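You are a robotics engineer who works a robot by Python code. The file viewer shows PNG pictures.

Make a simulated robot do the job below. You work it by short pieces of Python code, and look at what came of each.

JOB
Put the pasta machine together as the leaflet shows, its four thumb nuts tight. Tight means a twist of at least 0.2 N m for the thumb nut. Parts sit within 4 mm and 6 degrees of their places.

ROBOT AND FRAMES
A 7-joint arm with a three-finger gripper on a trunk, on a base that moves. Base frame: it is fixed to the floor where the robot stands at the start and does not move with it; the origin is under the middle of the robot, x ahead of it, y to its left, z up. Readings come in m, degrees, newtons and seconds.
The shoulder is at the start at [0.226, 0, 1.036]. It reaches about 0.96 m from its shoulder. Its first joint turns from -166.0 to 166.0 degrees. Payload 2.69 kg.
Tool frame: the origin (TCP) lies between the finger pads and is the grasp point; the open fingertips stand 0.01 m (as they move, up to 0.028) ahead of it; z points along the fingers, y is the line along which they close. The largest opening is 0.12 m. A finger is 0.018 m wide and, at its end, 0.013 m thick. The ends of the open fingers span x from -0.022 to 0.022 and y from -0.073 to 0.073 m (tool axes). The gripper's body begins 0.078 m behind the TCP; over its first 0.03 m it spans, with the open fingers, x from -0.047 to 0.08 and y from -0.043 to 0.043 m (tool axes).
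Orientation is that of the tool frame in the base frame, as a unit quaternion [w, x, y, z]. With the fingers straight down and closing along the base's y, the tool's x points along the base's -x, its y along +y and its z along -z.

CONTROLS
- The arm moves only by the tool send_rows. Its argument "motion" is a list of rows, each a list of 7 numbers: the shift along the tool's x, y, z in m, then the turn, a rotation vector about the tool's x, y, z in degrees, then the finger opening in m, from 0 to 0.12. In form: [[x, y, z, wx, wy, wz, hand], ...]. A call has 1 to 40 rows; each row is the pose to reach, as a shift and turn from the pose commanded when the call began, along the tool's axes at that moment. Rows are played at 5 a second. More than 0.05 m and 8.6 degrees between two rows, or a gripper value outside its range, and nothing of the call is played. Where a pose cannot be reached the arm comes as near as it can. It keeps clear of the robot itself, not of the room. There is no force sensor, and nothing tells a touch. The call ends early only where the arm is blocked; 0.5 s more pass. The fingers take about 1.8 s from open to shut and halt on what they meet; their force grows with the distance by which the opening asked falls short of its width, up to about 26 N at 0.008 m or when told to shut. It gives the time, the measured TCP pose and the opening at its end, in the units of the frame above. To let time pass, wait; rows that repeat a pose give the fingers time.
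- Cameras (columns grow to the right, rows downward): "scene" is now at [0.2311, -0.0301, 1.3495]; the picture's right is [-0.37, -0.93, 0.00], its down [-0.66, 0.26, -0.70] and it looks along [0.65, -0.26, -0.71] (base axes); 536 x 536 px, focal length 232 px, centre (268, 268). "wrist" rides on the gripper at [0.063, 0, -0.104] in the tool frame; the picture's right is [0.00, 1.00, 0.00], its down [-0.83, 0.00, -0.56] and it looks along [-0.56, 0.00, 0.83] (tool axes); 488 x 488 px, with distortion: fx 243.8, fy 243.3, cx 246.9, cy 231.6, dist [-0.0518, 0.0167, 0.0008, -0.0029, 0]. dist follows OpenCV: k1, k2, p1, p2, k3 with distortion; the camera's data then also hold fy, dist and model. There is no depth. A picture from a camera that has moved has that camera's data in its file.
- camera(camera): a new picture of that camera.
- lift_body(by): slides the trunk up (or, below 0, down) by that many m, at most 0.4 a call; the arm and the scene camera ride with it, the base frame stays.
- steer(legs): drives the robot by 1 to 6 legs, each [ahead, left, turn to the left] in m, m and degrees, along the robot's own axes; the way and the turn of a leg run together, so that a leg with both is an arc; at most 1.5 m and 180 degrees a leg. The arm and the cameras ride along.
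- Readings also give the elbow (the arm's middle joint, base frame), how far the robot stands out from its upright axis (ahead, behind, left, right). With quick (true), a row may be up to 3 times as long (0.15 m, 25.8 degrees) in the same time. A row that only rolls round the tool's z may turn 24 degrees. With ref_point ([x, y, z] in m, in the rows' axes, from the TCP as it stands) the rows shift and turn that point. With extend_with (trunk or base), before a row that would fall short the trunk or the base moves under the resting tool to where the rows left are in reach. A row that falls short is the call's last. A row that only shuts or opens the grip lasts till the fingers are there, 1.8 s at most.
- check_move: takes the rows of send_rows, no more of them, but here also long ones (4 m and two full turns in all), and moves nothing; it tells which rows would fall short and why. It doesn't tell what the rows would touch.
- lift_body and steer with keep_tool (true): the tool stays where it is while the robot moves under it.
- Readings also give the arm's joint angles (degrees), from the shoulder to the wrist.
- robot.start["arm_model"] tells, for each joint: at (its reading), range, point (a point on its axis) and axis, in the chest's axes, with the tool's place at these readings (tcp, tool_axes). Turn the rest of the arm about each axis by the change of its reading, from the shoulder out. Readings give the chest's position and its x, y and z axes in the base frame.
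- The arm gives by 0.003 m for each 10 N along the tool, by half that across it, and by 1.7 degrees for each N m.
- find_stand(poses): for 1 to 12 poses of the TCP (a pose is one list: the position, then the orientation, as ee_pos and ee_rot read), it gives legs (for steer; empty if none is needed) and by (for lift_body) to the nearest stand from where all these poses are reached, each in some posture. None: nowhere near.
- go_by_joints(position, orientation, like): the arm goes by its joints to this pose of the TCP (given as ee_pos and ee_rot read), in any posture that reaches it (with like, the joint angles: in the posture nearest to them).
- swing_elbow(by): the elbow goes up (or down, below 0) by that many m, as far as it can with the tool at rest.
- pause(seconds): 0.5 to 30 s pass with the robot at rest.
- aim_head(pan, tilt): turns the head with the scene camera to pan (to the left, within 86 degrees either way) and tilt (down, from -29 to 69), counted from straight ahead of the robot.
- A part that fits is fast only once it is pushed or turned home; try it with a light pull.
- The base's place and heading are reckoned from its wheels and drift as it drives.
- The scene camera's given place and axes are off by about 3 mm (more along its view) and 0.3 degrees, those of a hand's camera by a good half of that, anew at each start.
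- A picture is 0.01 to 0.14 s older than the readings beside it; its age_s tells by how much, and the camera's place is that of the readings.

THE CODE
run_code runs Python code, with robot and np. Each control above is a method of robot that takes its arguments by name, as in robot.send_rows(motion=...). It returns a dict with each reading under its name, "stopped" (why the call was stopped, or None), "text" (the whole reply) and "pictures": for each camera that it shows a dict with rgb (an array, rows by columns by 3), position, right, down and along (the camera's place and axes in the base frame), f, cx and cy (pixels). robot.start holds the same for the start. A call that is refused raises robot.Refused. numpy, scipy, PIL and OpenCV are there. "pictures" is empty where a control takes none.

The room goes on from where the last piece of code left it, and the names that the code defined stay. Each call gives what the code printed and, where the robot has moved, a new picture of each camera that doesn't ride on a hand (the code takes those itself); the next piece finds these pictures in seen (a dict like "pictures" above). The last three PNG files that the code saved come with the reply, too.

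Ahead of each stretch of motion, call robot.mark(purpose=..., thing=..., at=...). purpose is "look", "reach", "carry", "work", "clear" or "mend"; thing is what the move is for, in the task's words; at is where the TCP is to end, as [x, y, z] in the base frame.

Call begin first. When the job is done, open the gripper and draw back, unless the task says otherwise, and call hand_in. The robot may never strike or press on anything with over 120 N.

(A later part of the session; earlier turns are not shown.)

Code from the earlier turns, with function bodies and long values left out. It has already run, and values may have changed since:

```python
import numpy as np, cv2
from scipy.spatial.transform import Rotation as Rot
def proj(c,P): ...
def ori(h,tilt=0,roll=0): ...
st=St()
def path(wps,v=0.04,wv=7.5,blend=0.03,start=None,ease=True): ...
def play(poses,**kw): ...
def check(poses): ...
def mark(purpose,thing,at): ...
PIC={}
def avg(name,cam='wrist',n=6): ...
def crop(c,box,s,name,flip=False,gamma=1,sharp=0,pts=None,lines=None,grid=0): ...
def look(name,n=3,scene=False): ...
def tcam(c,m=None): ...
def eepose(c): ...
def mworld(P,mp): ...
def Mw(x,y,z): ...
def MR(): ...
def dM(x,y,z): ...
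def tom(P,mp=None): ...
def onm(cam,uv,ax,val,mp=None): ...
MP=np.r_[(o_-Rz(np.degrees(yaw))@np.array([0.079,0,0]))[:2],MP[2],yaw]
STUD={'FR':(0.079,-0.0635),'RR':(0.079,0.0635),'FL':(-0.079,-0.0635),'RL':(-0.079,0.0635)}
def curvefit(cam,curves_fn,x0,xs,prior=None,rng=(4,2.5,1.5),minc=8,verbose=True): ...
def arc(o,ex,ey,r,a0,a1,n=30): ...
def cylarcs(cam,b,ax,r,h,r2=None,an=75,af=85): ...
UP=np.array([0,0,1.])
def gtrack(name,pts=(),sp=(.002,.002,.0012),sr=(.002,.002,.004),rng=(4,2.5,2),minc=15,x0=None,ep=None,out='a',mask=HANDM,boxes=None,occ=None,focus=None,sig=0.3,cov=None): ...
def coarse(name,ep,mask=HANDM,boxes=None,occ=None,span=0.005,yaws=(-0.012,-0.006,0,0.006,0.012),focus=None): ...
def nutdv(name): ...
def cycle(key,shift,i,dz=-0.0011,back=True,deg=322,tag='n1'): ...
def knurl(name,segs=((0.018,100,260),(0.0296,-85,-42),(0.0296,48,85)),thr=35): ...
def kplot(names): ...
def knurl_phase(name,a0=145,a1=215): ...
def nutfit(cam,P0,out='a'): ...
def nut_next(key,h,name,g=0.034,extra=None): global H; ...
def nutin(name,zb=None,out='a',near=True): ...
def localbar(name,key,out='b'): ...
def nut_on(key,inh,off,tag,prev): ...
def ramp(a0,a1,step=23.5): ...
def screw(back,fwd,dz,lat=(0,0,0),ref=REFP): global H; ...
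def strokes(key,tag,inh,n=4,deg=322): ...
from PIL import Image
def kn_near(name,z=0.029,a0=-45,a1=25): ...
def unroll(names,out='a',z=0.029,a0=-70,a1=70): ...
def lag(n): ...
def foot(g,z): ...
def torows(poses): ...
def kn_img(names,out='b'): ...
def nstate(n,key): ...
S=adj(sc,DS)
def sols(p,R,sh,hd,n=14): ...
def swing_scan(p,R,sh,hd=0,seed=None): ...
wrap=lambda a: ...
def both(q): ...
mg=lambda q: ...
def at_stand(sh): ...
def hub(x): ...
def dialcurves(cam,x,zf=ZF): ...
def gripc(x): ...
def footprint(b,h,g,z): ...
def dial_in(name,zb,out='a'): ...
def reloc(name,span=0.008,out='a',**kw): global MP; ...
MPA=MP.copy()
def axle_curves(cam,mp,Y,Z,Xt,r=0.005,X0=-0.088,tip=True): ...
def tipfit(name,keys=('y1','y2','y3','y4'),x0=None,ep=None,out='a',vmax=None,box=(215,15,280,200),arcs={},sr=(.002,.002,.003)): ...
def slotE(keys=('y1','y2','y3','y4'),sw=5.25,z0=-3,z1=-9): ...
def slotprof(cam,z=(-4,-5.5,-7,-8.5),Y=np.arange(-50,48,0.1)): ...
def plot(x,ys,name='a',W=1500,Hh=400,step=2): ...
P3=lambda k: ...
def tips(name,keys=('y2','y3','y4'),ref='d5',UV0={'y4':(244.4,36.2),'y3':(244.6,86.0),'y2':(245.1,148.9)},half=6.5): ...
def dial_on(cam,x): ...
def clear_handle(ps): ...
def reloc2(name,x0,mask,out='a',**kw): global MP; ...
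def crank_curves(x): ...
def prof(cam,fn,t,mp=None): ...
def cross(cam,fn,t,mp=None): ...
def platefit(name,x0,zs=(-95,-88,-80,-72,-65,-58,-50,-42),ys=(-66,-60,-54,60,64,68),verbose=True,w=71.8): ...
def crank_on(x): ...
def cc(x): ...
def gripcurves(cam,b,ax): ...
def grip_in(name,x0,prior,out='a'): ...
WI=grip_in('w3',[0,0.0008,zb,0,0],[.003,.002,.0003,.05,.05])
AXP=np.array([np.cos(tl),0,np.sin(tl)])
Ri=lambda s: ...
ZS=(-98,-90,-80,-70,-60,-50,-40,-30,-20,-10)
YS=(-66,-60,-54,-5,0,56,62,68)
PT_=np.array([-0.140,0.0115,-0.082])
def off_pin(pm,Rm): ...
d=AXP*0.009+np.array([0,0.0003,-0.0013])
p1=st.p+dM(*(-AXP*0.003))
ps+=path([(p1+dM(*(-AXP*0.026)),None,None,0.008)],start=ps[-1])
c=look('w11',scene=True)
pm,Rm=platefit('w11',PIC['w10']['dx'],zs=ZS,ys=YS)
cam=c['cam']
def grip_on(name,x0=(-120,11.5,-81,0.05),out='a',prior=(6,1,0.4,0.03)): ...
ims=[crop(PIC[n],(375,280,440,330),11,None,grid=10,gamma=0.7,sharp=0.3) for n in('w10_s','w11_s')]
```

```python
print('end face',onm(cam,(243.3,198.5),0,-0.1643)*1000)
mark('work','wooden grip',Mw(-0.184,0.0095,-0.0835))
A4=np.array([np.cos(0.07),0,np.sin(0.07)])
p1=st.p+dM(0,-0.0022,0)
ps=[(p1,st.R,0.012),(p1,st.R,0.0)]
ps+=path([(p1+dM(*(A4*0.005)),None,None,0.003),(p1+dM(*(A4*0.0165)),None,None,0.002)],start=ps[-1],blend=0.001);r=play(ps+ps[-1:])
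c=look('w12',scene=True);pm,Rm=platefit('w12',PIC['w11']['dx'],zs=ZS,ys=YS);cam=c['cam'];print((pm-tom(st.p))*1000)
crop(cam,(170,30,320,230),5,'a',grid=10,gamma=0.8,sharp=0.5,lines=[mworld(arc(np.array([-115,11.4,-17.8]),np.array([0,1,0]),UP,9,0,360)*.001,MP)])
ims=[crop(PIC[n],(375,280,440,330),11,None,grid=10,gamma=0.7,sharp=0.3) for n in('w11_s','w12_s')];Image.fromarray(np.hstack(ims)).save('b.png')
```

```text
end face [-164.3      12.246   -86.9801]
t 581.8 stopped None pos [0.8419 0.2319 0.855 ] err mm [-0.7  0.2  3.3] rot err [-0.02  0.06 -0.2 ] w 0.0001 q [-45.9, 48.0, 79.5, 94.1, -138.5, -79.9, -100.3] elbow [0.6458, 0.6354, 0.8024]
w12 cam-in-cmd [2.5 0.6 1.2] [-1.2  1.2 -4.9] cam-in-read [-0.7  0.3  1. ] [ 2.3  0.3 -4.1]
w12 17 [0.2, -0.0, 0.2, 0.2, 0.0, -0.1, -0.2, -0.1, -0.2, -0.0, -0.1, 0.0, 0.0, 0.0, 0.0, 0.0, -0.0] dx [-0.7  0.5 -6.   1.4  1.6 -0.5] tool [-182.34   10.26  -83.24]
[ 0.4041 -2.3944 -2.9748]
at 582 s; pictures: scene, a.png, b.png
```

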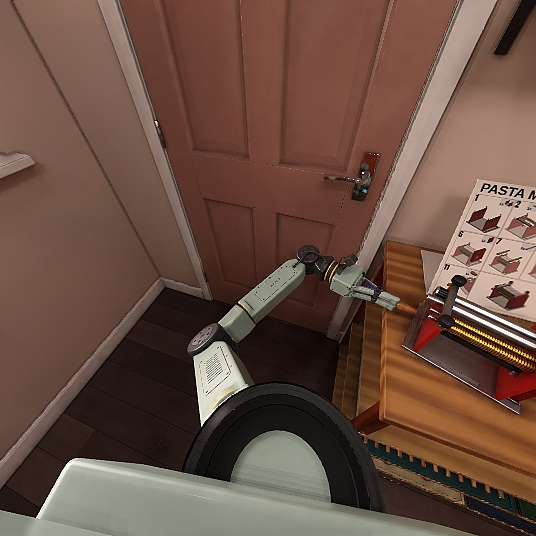

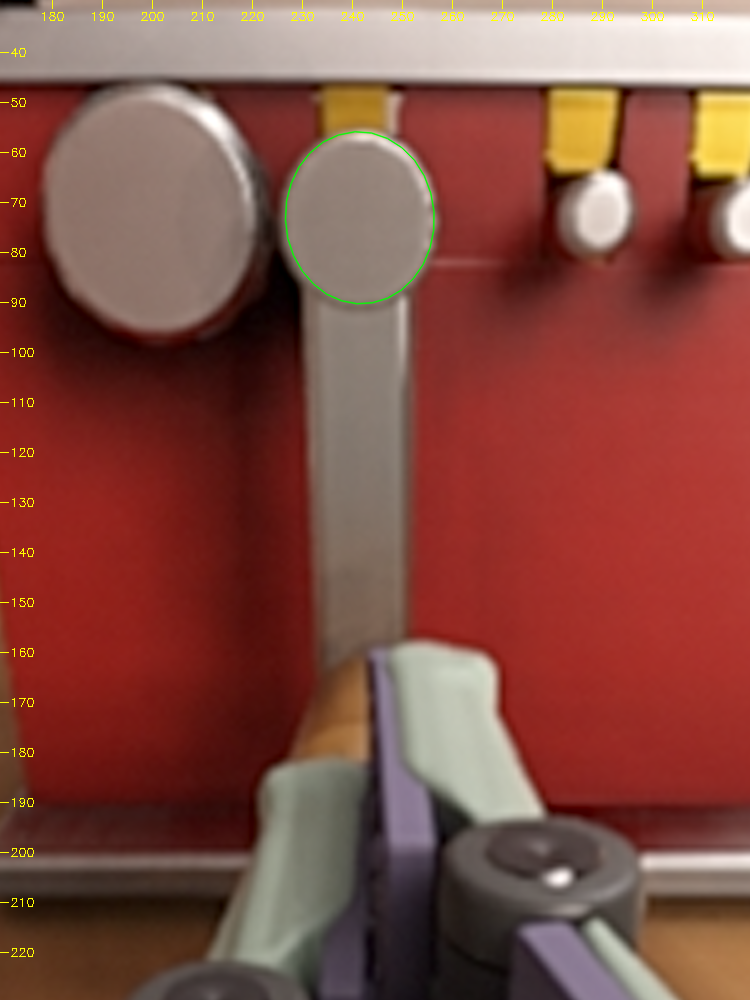

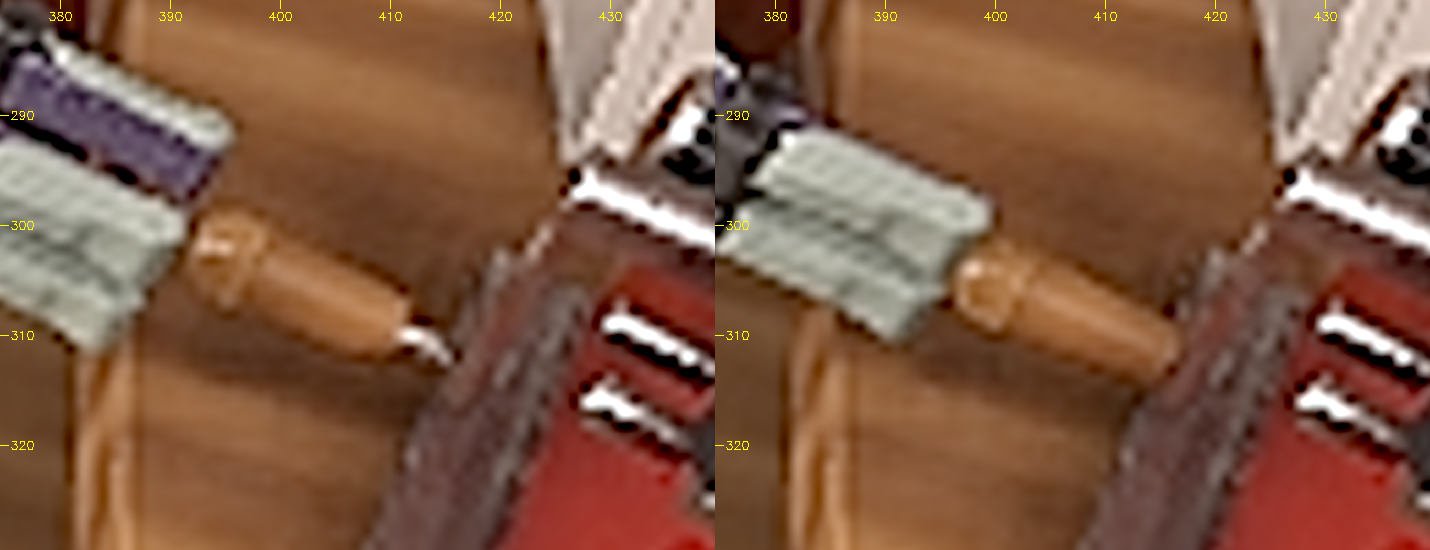

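```python
d=A4*0.0025;ps=path([(st.p+dM(*d),None,None,0.002)]);r=play(ps+ps[-1:])
c=look('w13',scene=True);pm,Rm=platefit('w13',PIC['w12']['dx'],zs=ZS,ys=YS);cam=c['cam'];print((pm-tom(st.p))*1000)
ims=[crop(PIC[n],(375,280,440,330),11,None,grid=10,gamma=0.7,sharp=0.3) for n in('w12_s','w13_s')];Image.fromarray(np.hstack(ims)).save('b.png')
for n in ('w5','w11','w12','w13'):
    cm=PIC[n]['cam'];x,L=curvefit(cm,lambda x:[mworld(arc(np.array([-115,x[0],x[1]]),np.array([0,0,1.]),np.array([0,1.,0]),x[2],-125,125,50)*.001,MP)],[11.4,-17.8,9.2],[1,1,1],rng=(2.5,1.5),verbose=False);print(n,'hub',x)
```

```text
t 582.5 stopped None pos [0.8412 0.2315 0.855 ] err mm [-0.2  2.1  3.1] rot err [-0.09  0.02 -0.05] w 0.0001 q [-45.9, 47.9, 79.6, 94.3, -138.4, -79.7, -100.4] elbow [0.6462, 0.6346, 0.8008]
w13 cam-in-cmd [ 1.8 -0.6 -1.2] [ 0.9  2.7 -4.8] cam-in-read [-1.2 -1.7  0.6] [ 1.7  1.1 -5.2]
w13 17 [0.3, 0.0, 0.3, 0.1, 0.2, -0.1, -0.3, -0.2, -0.3, 0.0, -0.0, 0.0, -0.0, 0.0, 0.0, 0.0, 0.0] dx [-1.5  0.3 -5.8  1.7  1.8 -0.3] tool [-181.27   10.22  -83.32]
[-1.0238 -2.4342 -3.2309]
w5 hub [ 11.3573 -18.0715   9.4758]
w11 hub [ 11.4497 -18.2075   9.415 ]
w12 hub [ 11.5029 -18.0632   9.3504]
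w13 hub [ 11.4495 -18.2579   9.3767]
at 583 s; pictures: scene, b.png
```

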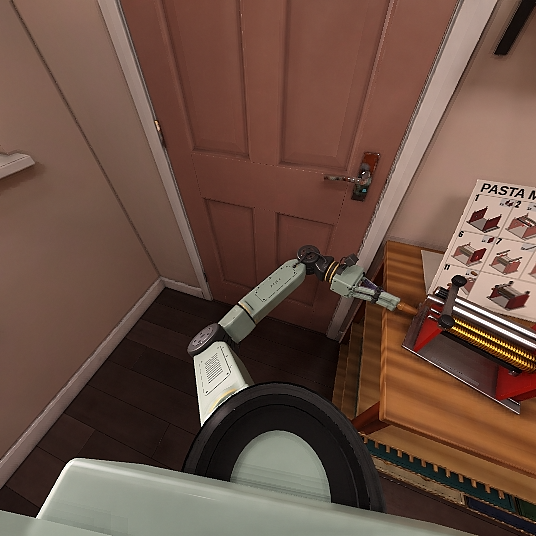

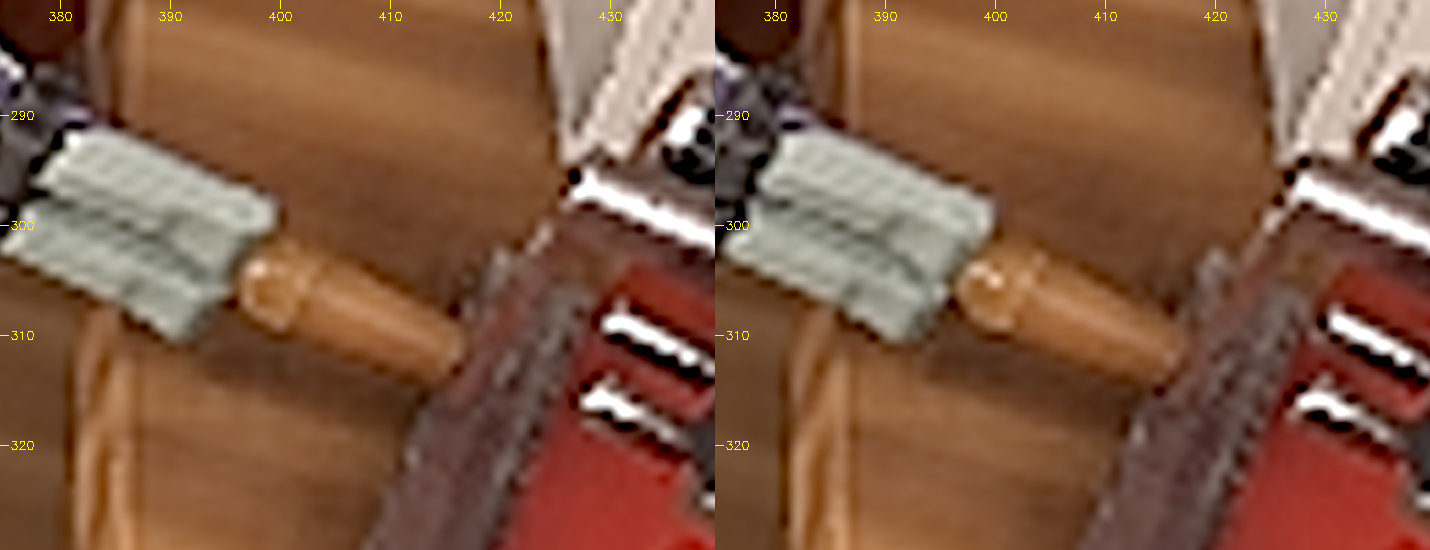

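```python
mark('clear','wooden grip',Mw(-0.225,0.010,-0.083))
ps=path([(st.p+dM(*(-A4*0.008)),None,None,0.002),(st.p+dM(-0.016,0,-0.0005),None,0.0,0.006),(st.p+dM(-0.042,0,0.002),None,0.05,0.012)],blend=0.002);r=play(ps+ps[-1:])
c=look('w14',scene=True);pm,Rm=platefit('w14',PIC['w13']['dx'],zs=ZS,ys=YS);cam=c['cam']
crop(cam,(140,0,370,220),5,'a',grid=10,gamma=0.8,sharp=0.5)
ims=[crop(PIC[n],(375,280,440,330),11,None,grid=10,gamma=0.7,sharp=0.3) for n in('w13_s','w14_s')];Image.fromarray(np.hstack(ims)).save('b.png')
```

```text
t 584.8 stopped None pos [0.8592 0.2673 0.8549] err mm [-1.4  0.5  1. ] rot err [-0.07  0.13 -0.16] w 0.05 q [-46.5, 49.3, 77.3, 89.9, -140.1, -85.0, -99.4] elbow [0.6487, 0.6419, 0.8103]
w14 cam-in-cmd [ 0.7 -1.3  0.6] [-0.8  1.1 -4.6] cam-in-read [-0.1 -2.3  0.5] [ 2. -1. -3.]
w14 17 [0.3, 0.0, 0.2, -0.2, 0.3, 0.2, 0.0, -0.2, -0.2, -0.1, -0.2, -0.1, -0.0, 0.1, -0.0, 0.0, 0.1] dx [-0.6  0.4 -5.2  1.6  2.3 -0.7] tool [-221.98   11.01  -82.3 ]
at 585 s; pictures: scene, a.png, b.png
```

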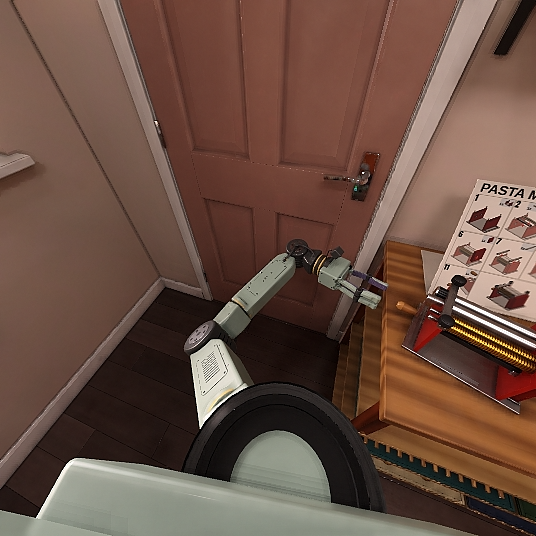

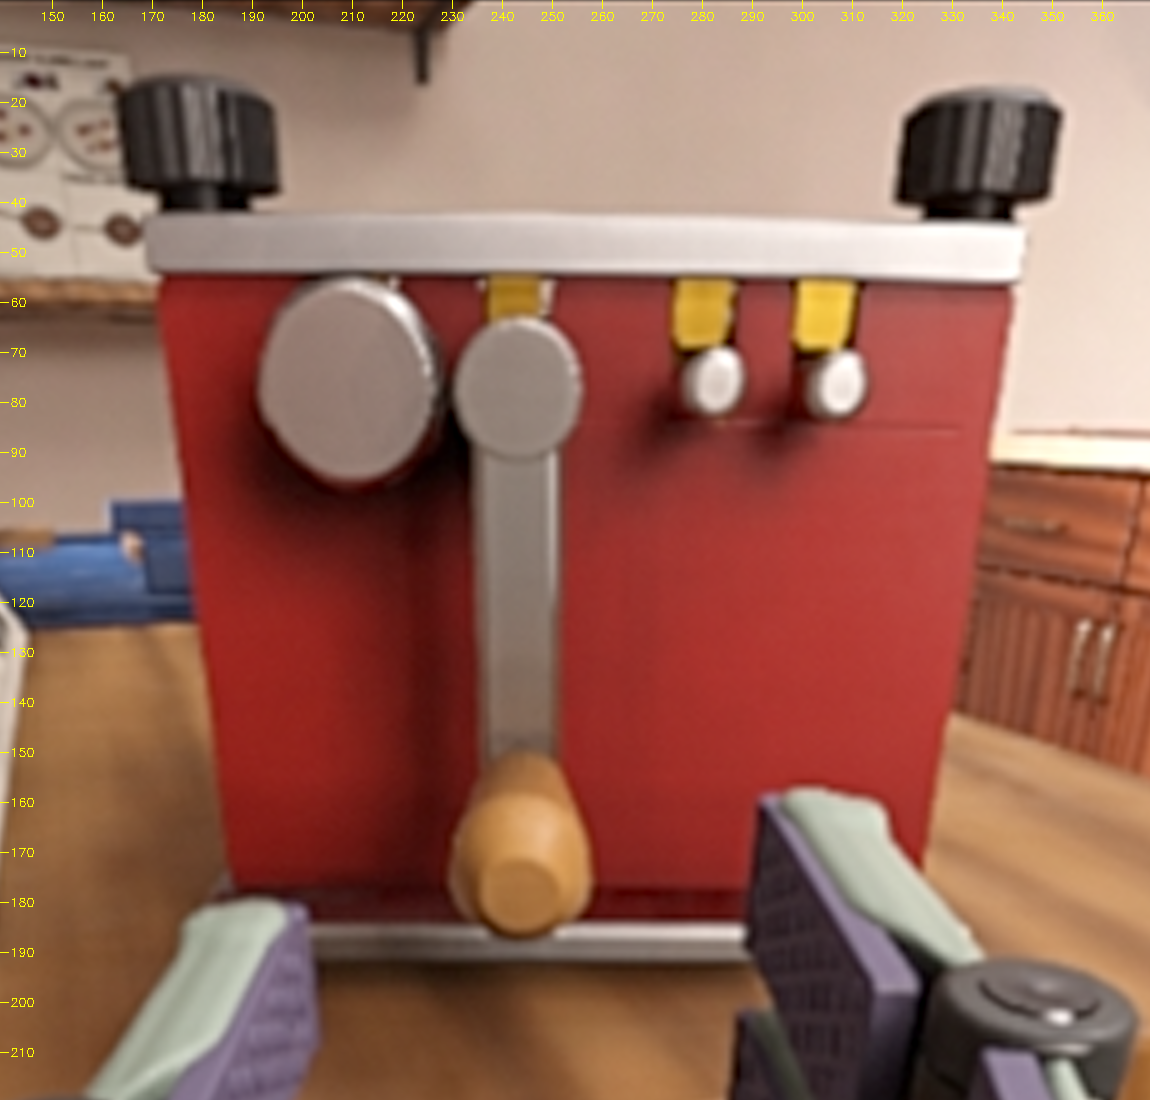

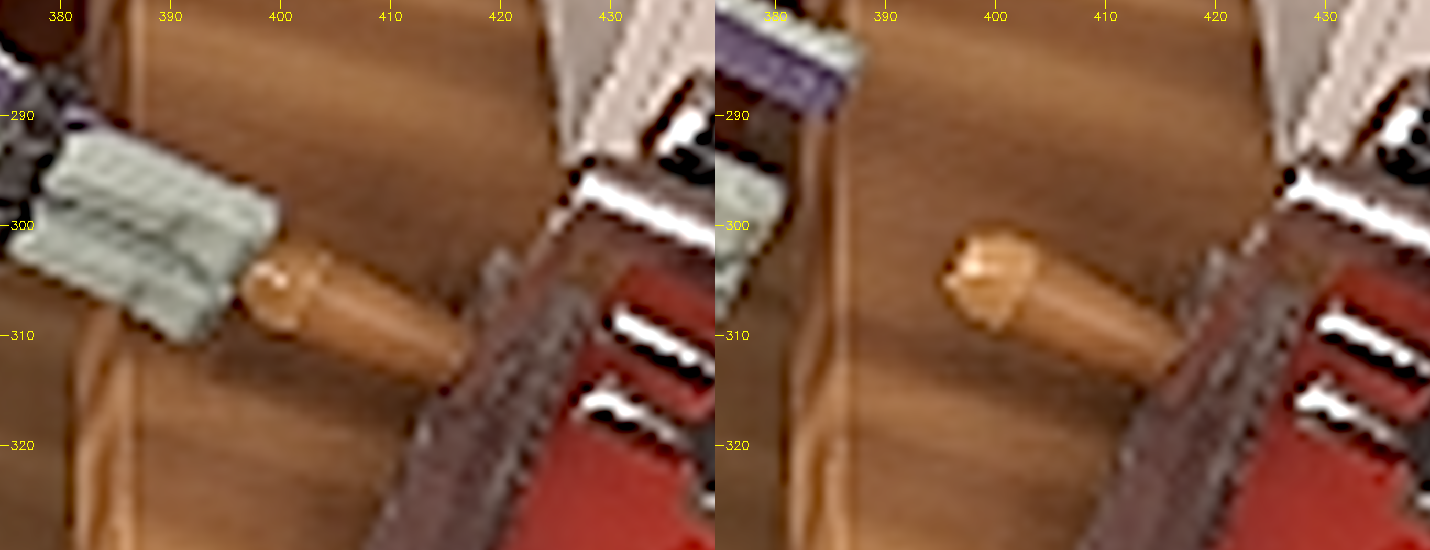

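```python
pe=Mw(-0.07,-0.05,0.15);R1=ori(-15);mark('clear','pasta machine',pe)
R0_=st.R.copy();rv=Rot.from_matrix(R0_.T@R1).as_rotvec();Ri=lambda s:R0_@Rot.from_rotvec(rv*s).as_matrix()
ps=path([(Mw(-0.225,-0.045,0.02),Ri(0.35),0.07,0.03),(Mw(-0.17,-0.06,0.125),Ri(0.72),0.10,0.035),(pe,R1,0.12,0.035)],blend=0.04,wv=7.5);print(len(ps),clear_handle(ps))
print(np.round([tom(p+R[:,2]*0.028)*1000 for p,R,g in ps]).tolist())
r=check(ps)
if 'every row is in reach' in r['text'] and clear_handle(ps)>0.15:
    r=play(ps+ps[-1:]);H=-15;c=look('f1',n=6,scene=True)
    ep=eepose(c);x0=coarse('f1',ep);pm,Rm=gtrack('f1',x0=x0,rng=(3,2,1.5),sp=(.005,.005,.004),out=None);cam=c['cam']
    crop(cam,(70,60,400,290),4.5,'a',grid=20,gamma=0.8,sharp=0.5)
```

```text
17 0.16315403568530804
[[-194.0, 7.0, -70.0], [-195.0, -5.0, -55.0], [-196.0, -17.0, -40.0], [-198.0, -29.0, -25.0], [-198.0, -39.0, -10.0], [-197.0, -48.0, 6.0], [-193.0, -54.0, 21.0], [-187.0, -58.0, 36.0], [-180.0, -61.0, 52.0], [-173.0, -63.0, 68.0], [-165.0, -64.0, 82.0], [-154.0, -64.0, 94.0], [-138.0, -63.0, 103.0], [-119.0, -60.0, 109.0], [-100.0, -56.0, 114.0], [-80.0, -52.0, 119.0], [-70.0, -50.0, 122.0]]
every row is in reach
t 588.6 stopped None pos [0.7345 0.1598 1.0855] err mm [-1.  -0.   3.5] rot err [ 0.01  0.11 -0.06] w 0.1199 q [-10.5, 113.8, 64.3, 103.5, -120.6, -106.9, -85.0] elbow [0.7646, 0.4988, 1.1968]
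f1 cam-in-cmd [ 0.3 -0.8 -2.2] [ 0.1  3.  -4.4] cam-in-read [-0.4 -0.7  1.4] [-0.2  1.  -5.4]
f1 n 468 med 0.34 pts  dx [-1.8 -1.6 -1.1 -2.3 -1.3 -2.5] sd [0.4 0.4 0.4 1.7 1.5 1.4]
at 589 s; pictures: scene, a.png
```

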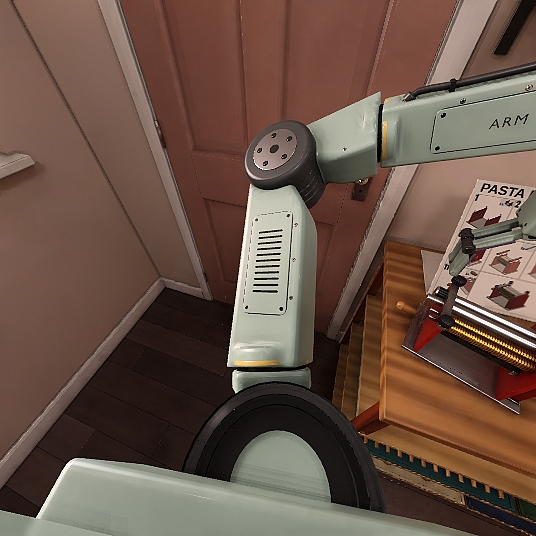

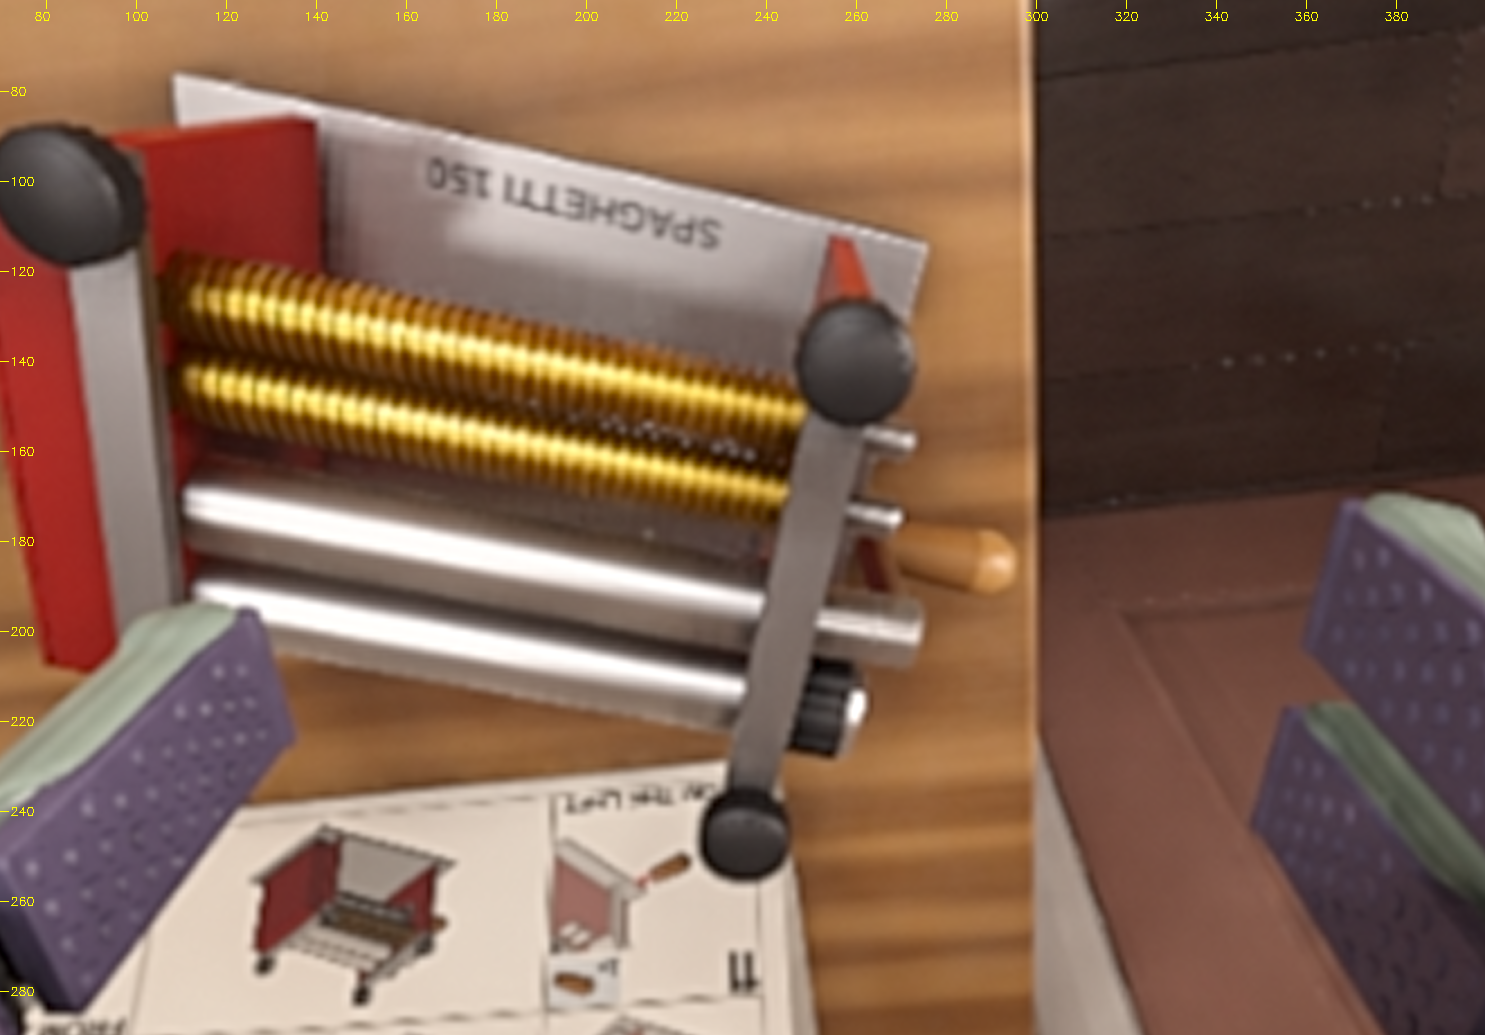

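```python
print('grip end',onm(cam,(295.5,185.8),2,-0.085)*1000,'hub end',onm(cam,(274.2,201.5),2,-0.018)*1000,'dial face',onm(cam,(261.3,218),2,-0.017)*1000)
r=robot.pause(seconds=10);st.last=r;c2_=avg('f2',n=6)
L=[mworld(arc(np.array([X,Y,Z]),np.array([0,1,0]),UP,r_,0,360)*.001,MP) for X,Y,Z,r_ in[(-115,11.5,-18,9.2),(-104,38.3,-17,13.4),(-111.5,11.5,-80.5,8.1),(-155.5,11.5,-84,6.2)]]
a=crop(cam,(235,160,305,240),10,None,grid=10,gamma=0.8,sharp=0.5,lines=L);b_=crop(c2_,(235,160,305,240),10,None,grid=10,gamma=0.8,sharp=0.5);Image.fromarray(np.hstack([a,b_])).save('a.png')
for nm,(x0_,y0_,x1_,y1_) in {'grip':(276,172,299,196),'hub':(262,190,280,212),'frame':(245,108,280,135)}.items():
    A=PIC['f1']['f32'][y0_:y1_,x0_:x1_].mean(2);B=c2_['f32'][y0_:y1_,x0_:x1_].mean(2)
    w=np.eye(2,3,dtype=np.float32);_,w=cv2.findTransformECC(A.astype(np.float32),B.astype(np.float32),w,cv2.MOTION_TRANSLATION,(3,100,1e-6),None,1);print(nm,'shift px',w[:,2])
```

```text
grip end [-157.672    12.2441  -85.    ] hub end [-118.1516   13.1333  -18.    ] dial face [-107.8854   39.155   -17.    ]
grip shift px [0.2774 0.1393]
hub shift px [0.1932 0.0014]
frame shift px [ 0.4045 -0.0142]
at 599 s; pictures: scene, a.png
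```

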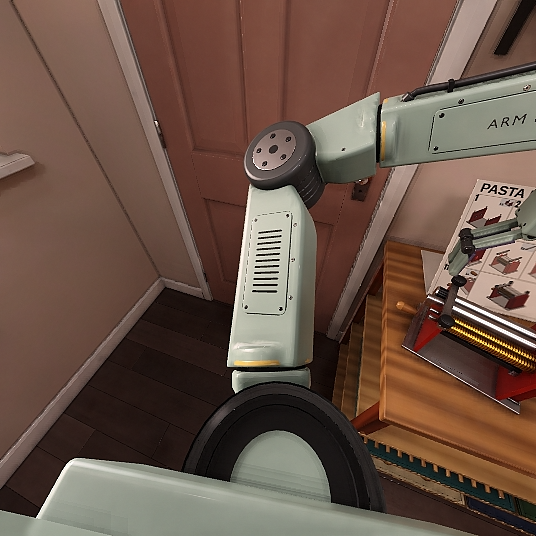

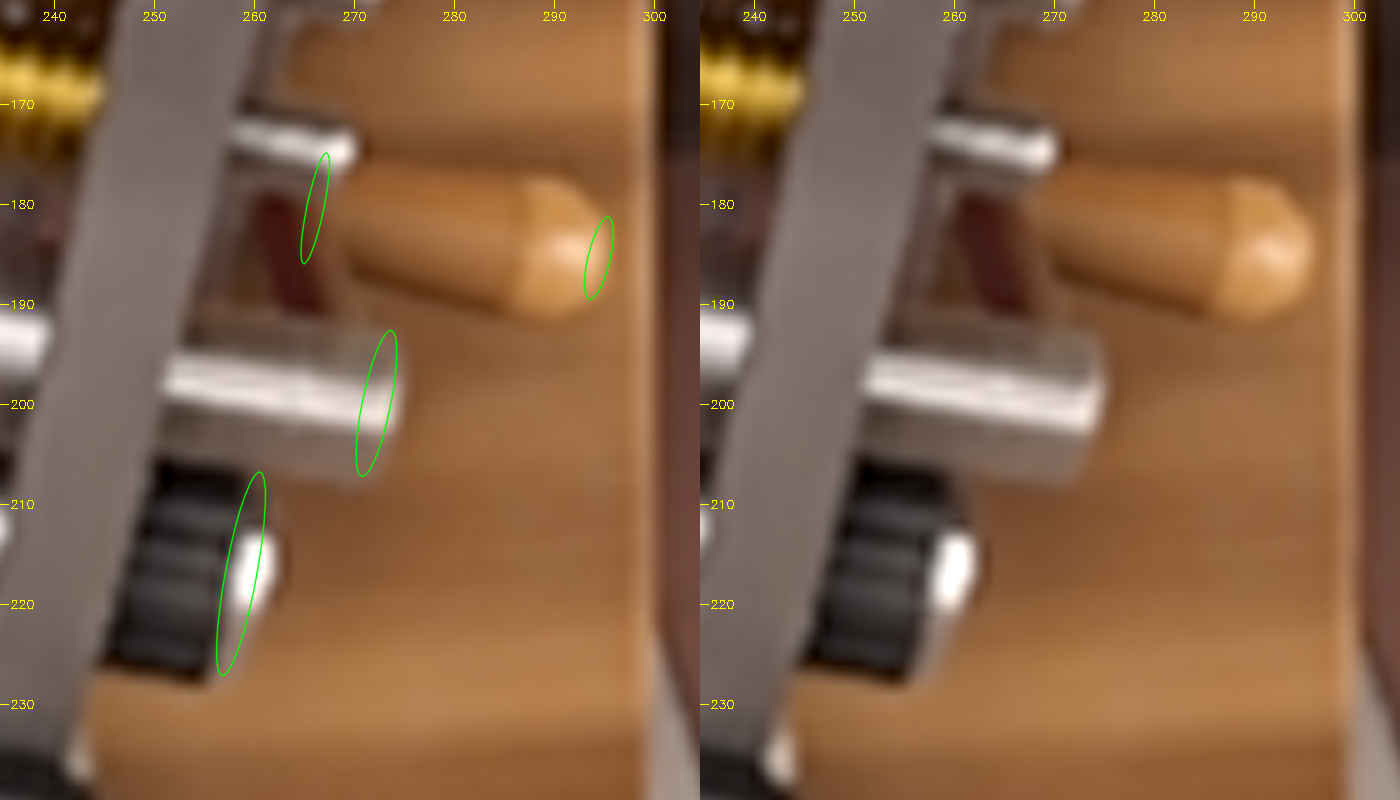

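```python
tiles=[]
for n,key,mp in [('f1','FR',MP),('f1','FL',MP),('f1','RL',MP),('n3s3','RR',MPA),('n3c','RL',MPA),('d3','FL',MPA)]:
    cm=PIC[n]['cam'];X,Y=STUD[key]
    fn=lambda x:cylarcs(cm,mworld([X+x[1],Y+x[2],x[0]+0.004],mp)[0],UP,0.0124,0.0117,an=60,af=70)
    try:
        x,L=curvefit(cm,fn,[0.007,0,0],[.001]*3,prior=[.01,.0003,.0003],rng=(3,2,1.5),verbose=False);print(n,key,np.round(x*1000,1))
        u=proj(cm,mworld([X,Y,0.016],mp))[0];tiles.append(crop(cm,(int(u[0])-30,int(u[1])-30,int(u[0])+30,int(u[1])+30),7,None,gamma=0.6,sharp=0.5,lines=L))
    except Exception as e: print(n,key,e)
while len(tiles)<6: tiles.append(np.zeros_like(tiles[0]))
Image.fromarray(np.vstack([np.hstack(tiles[:3]),np.hstack(tiles[3:])])).save('a.png')
```

```text
f1 FR [6.9 0.1 0.4]
f1 FL [ 8.4 -0.1  0.3]
f1 RL [7.3 0.  0.2]
n3s3 RR [10.6 -0.1 -0.9]
n3c RL [ 7.9 -0.1 -0. ]
d3 FL [5.9 0.3 0.4]
at 599 s; pictures: a.png
```

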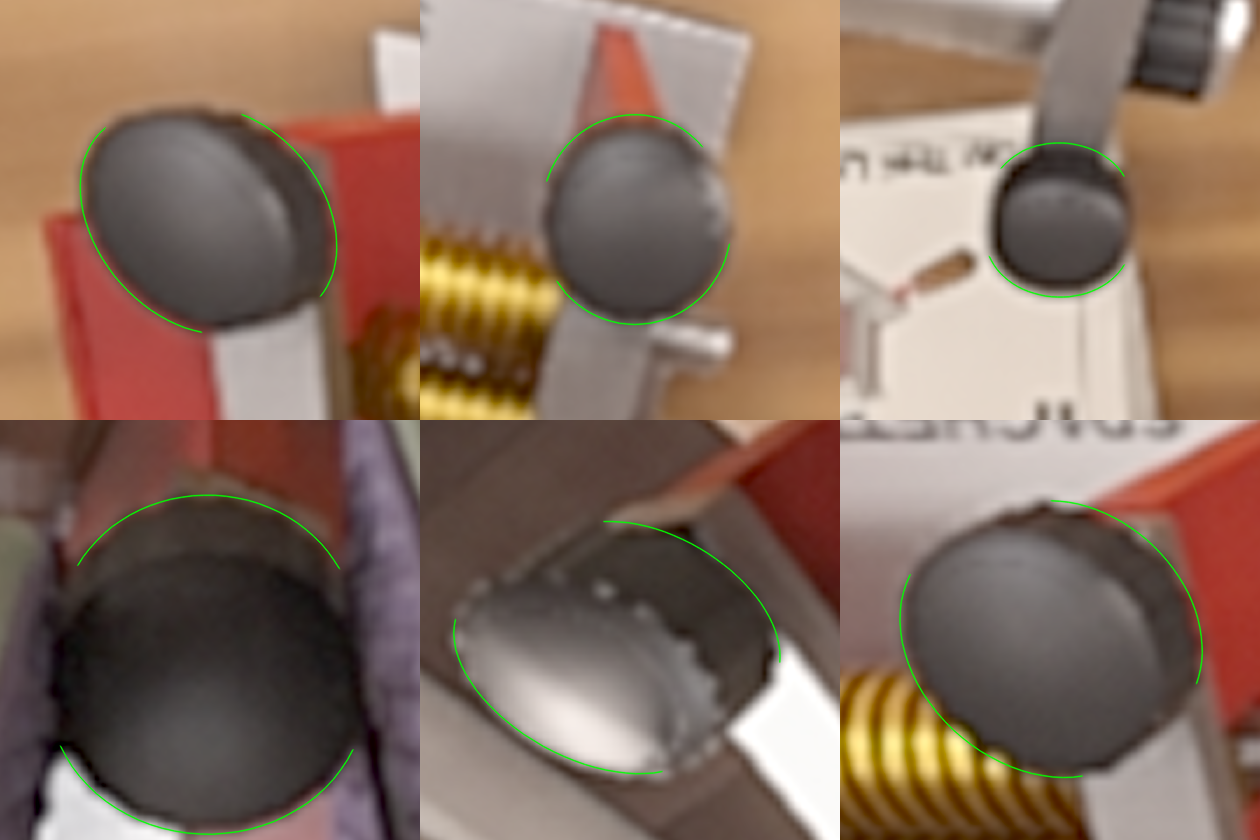

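```python
tiles=[]
def nutL(cm,key,mp,z): X,Y=STUD[key];return cylarcs(cm,mworld([X,Y,z+0.004],mp)[0],UP,0.0124,0.0117,an=85,af=85)
def barL(mp,sx): return [mworld(np.linspace([sx*x,-73,z],[sx*x,73,z],12)*.001,mp) for x,z in((71.9,7),(86.1,7),(71.9,0))]
for n,mp in [('d3',MPA),('n4s0',MPA),('n4t5',MPA)]:
    cm=PIC[n]['cam'];u=proj(cm,mworld([0.079,0.0635,0.016],mp))[0];x0_=int(np.clip(u[0]-25,0,438))
    tiles.append(crop(cm,(x0_,int(u[1])-25,x0_+50,int(u[1])+25),9,None,gamma=0.6,sharp=0.5,lines=nutL(cm,'RR',mp,0.007)+barL(mp,1)))
Image.fromarray(np.hstack(tiles)).save('a.png')
crop(S,(110,205,225,315),10,'b',gamma=0.7,sharp=0.3,lines=sum([nutL(S,k,MPA,0.007) for k in STUD],[]));None
```

```text
at 599 s; pictures: a.png, b.png
```

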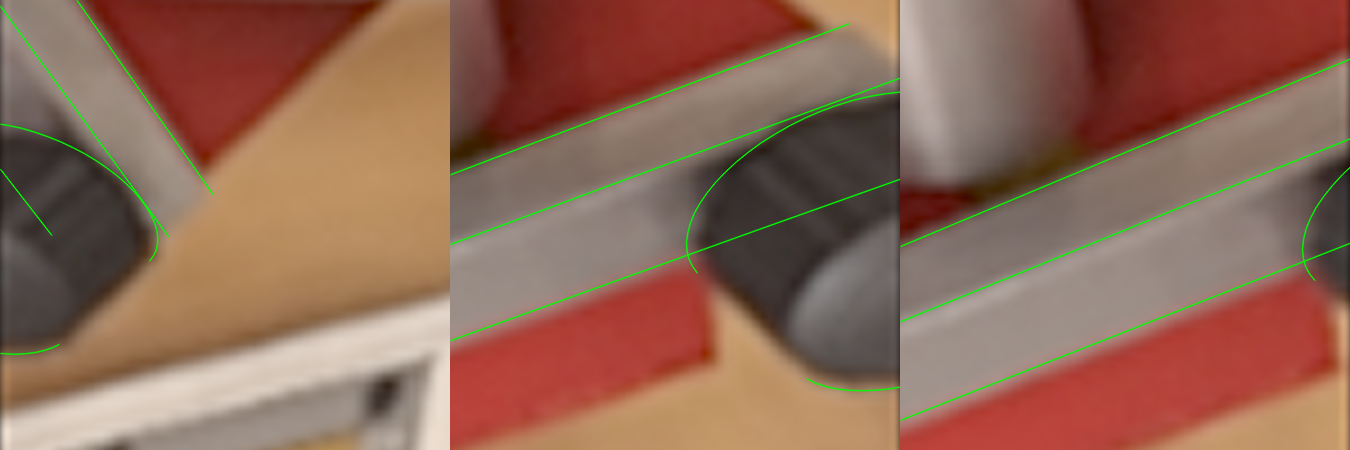

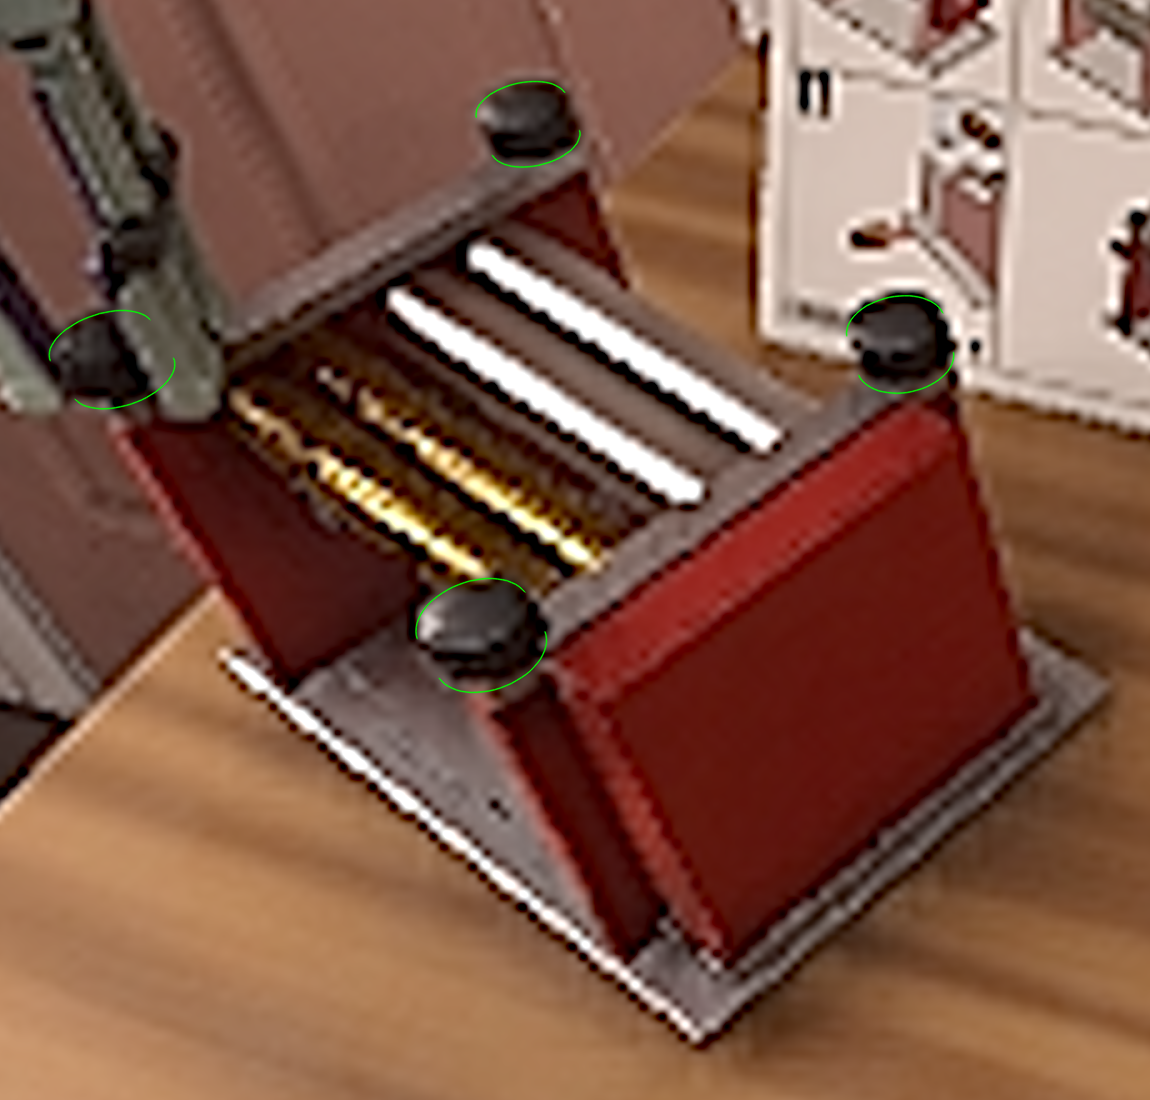

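Request:
hand_in()

```text
Handed in.
```

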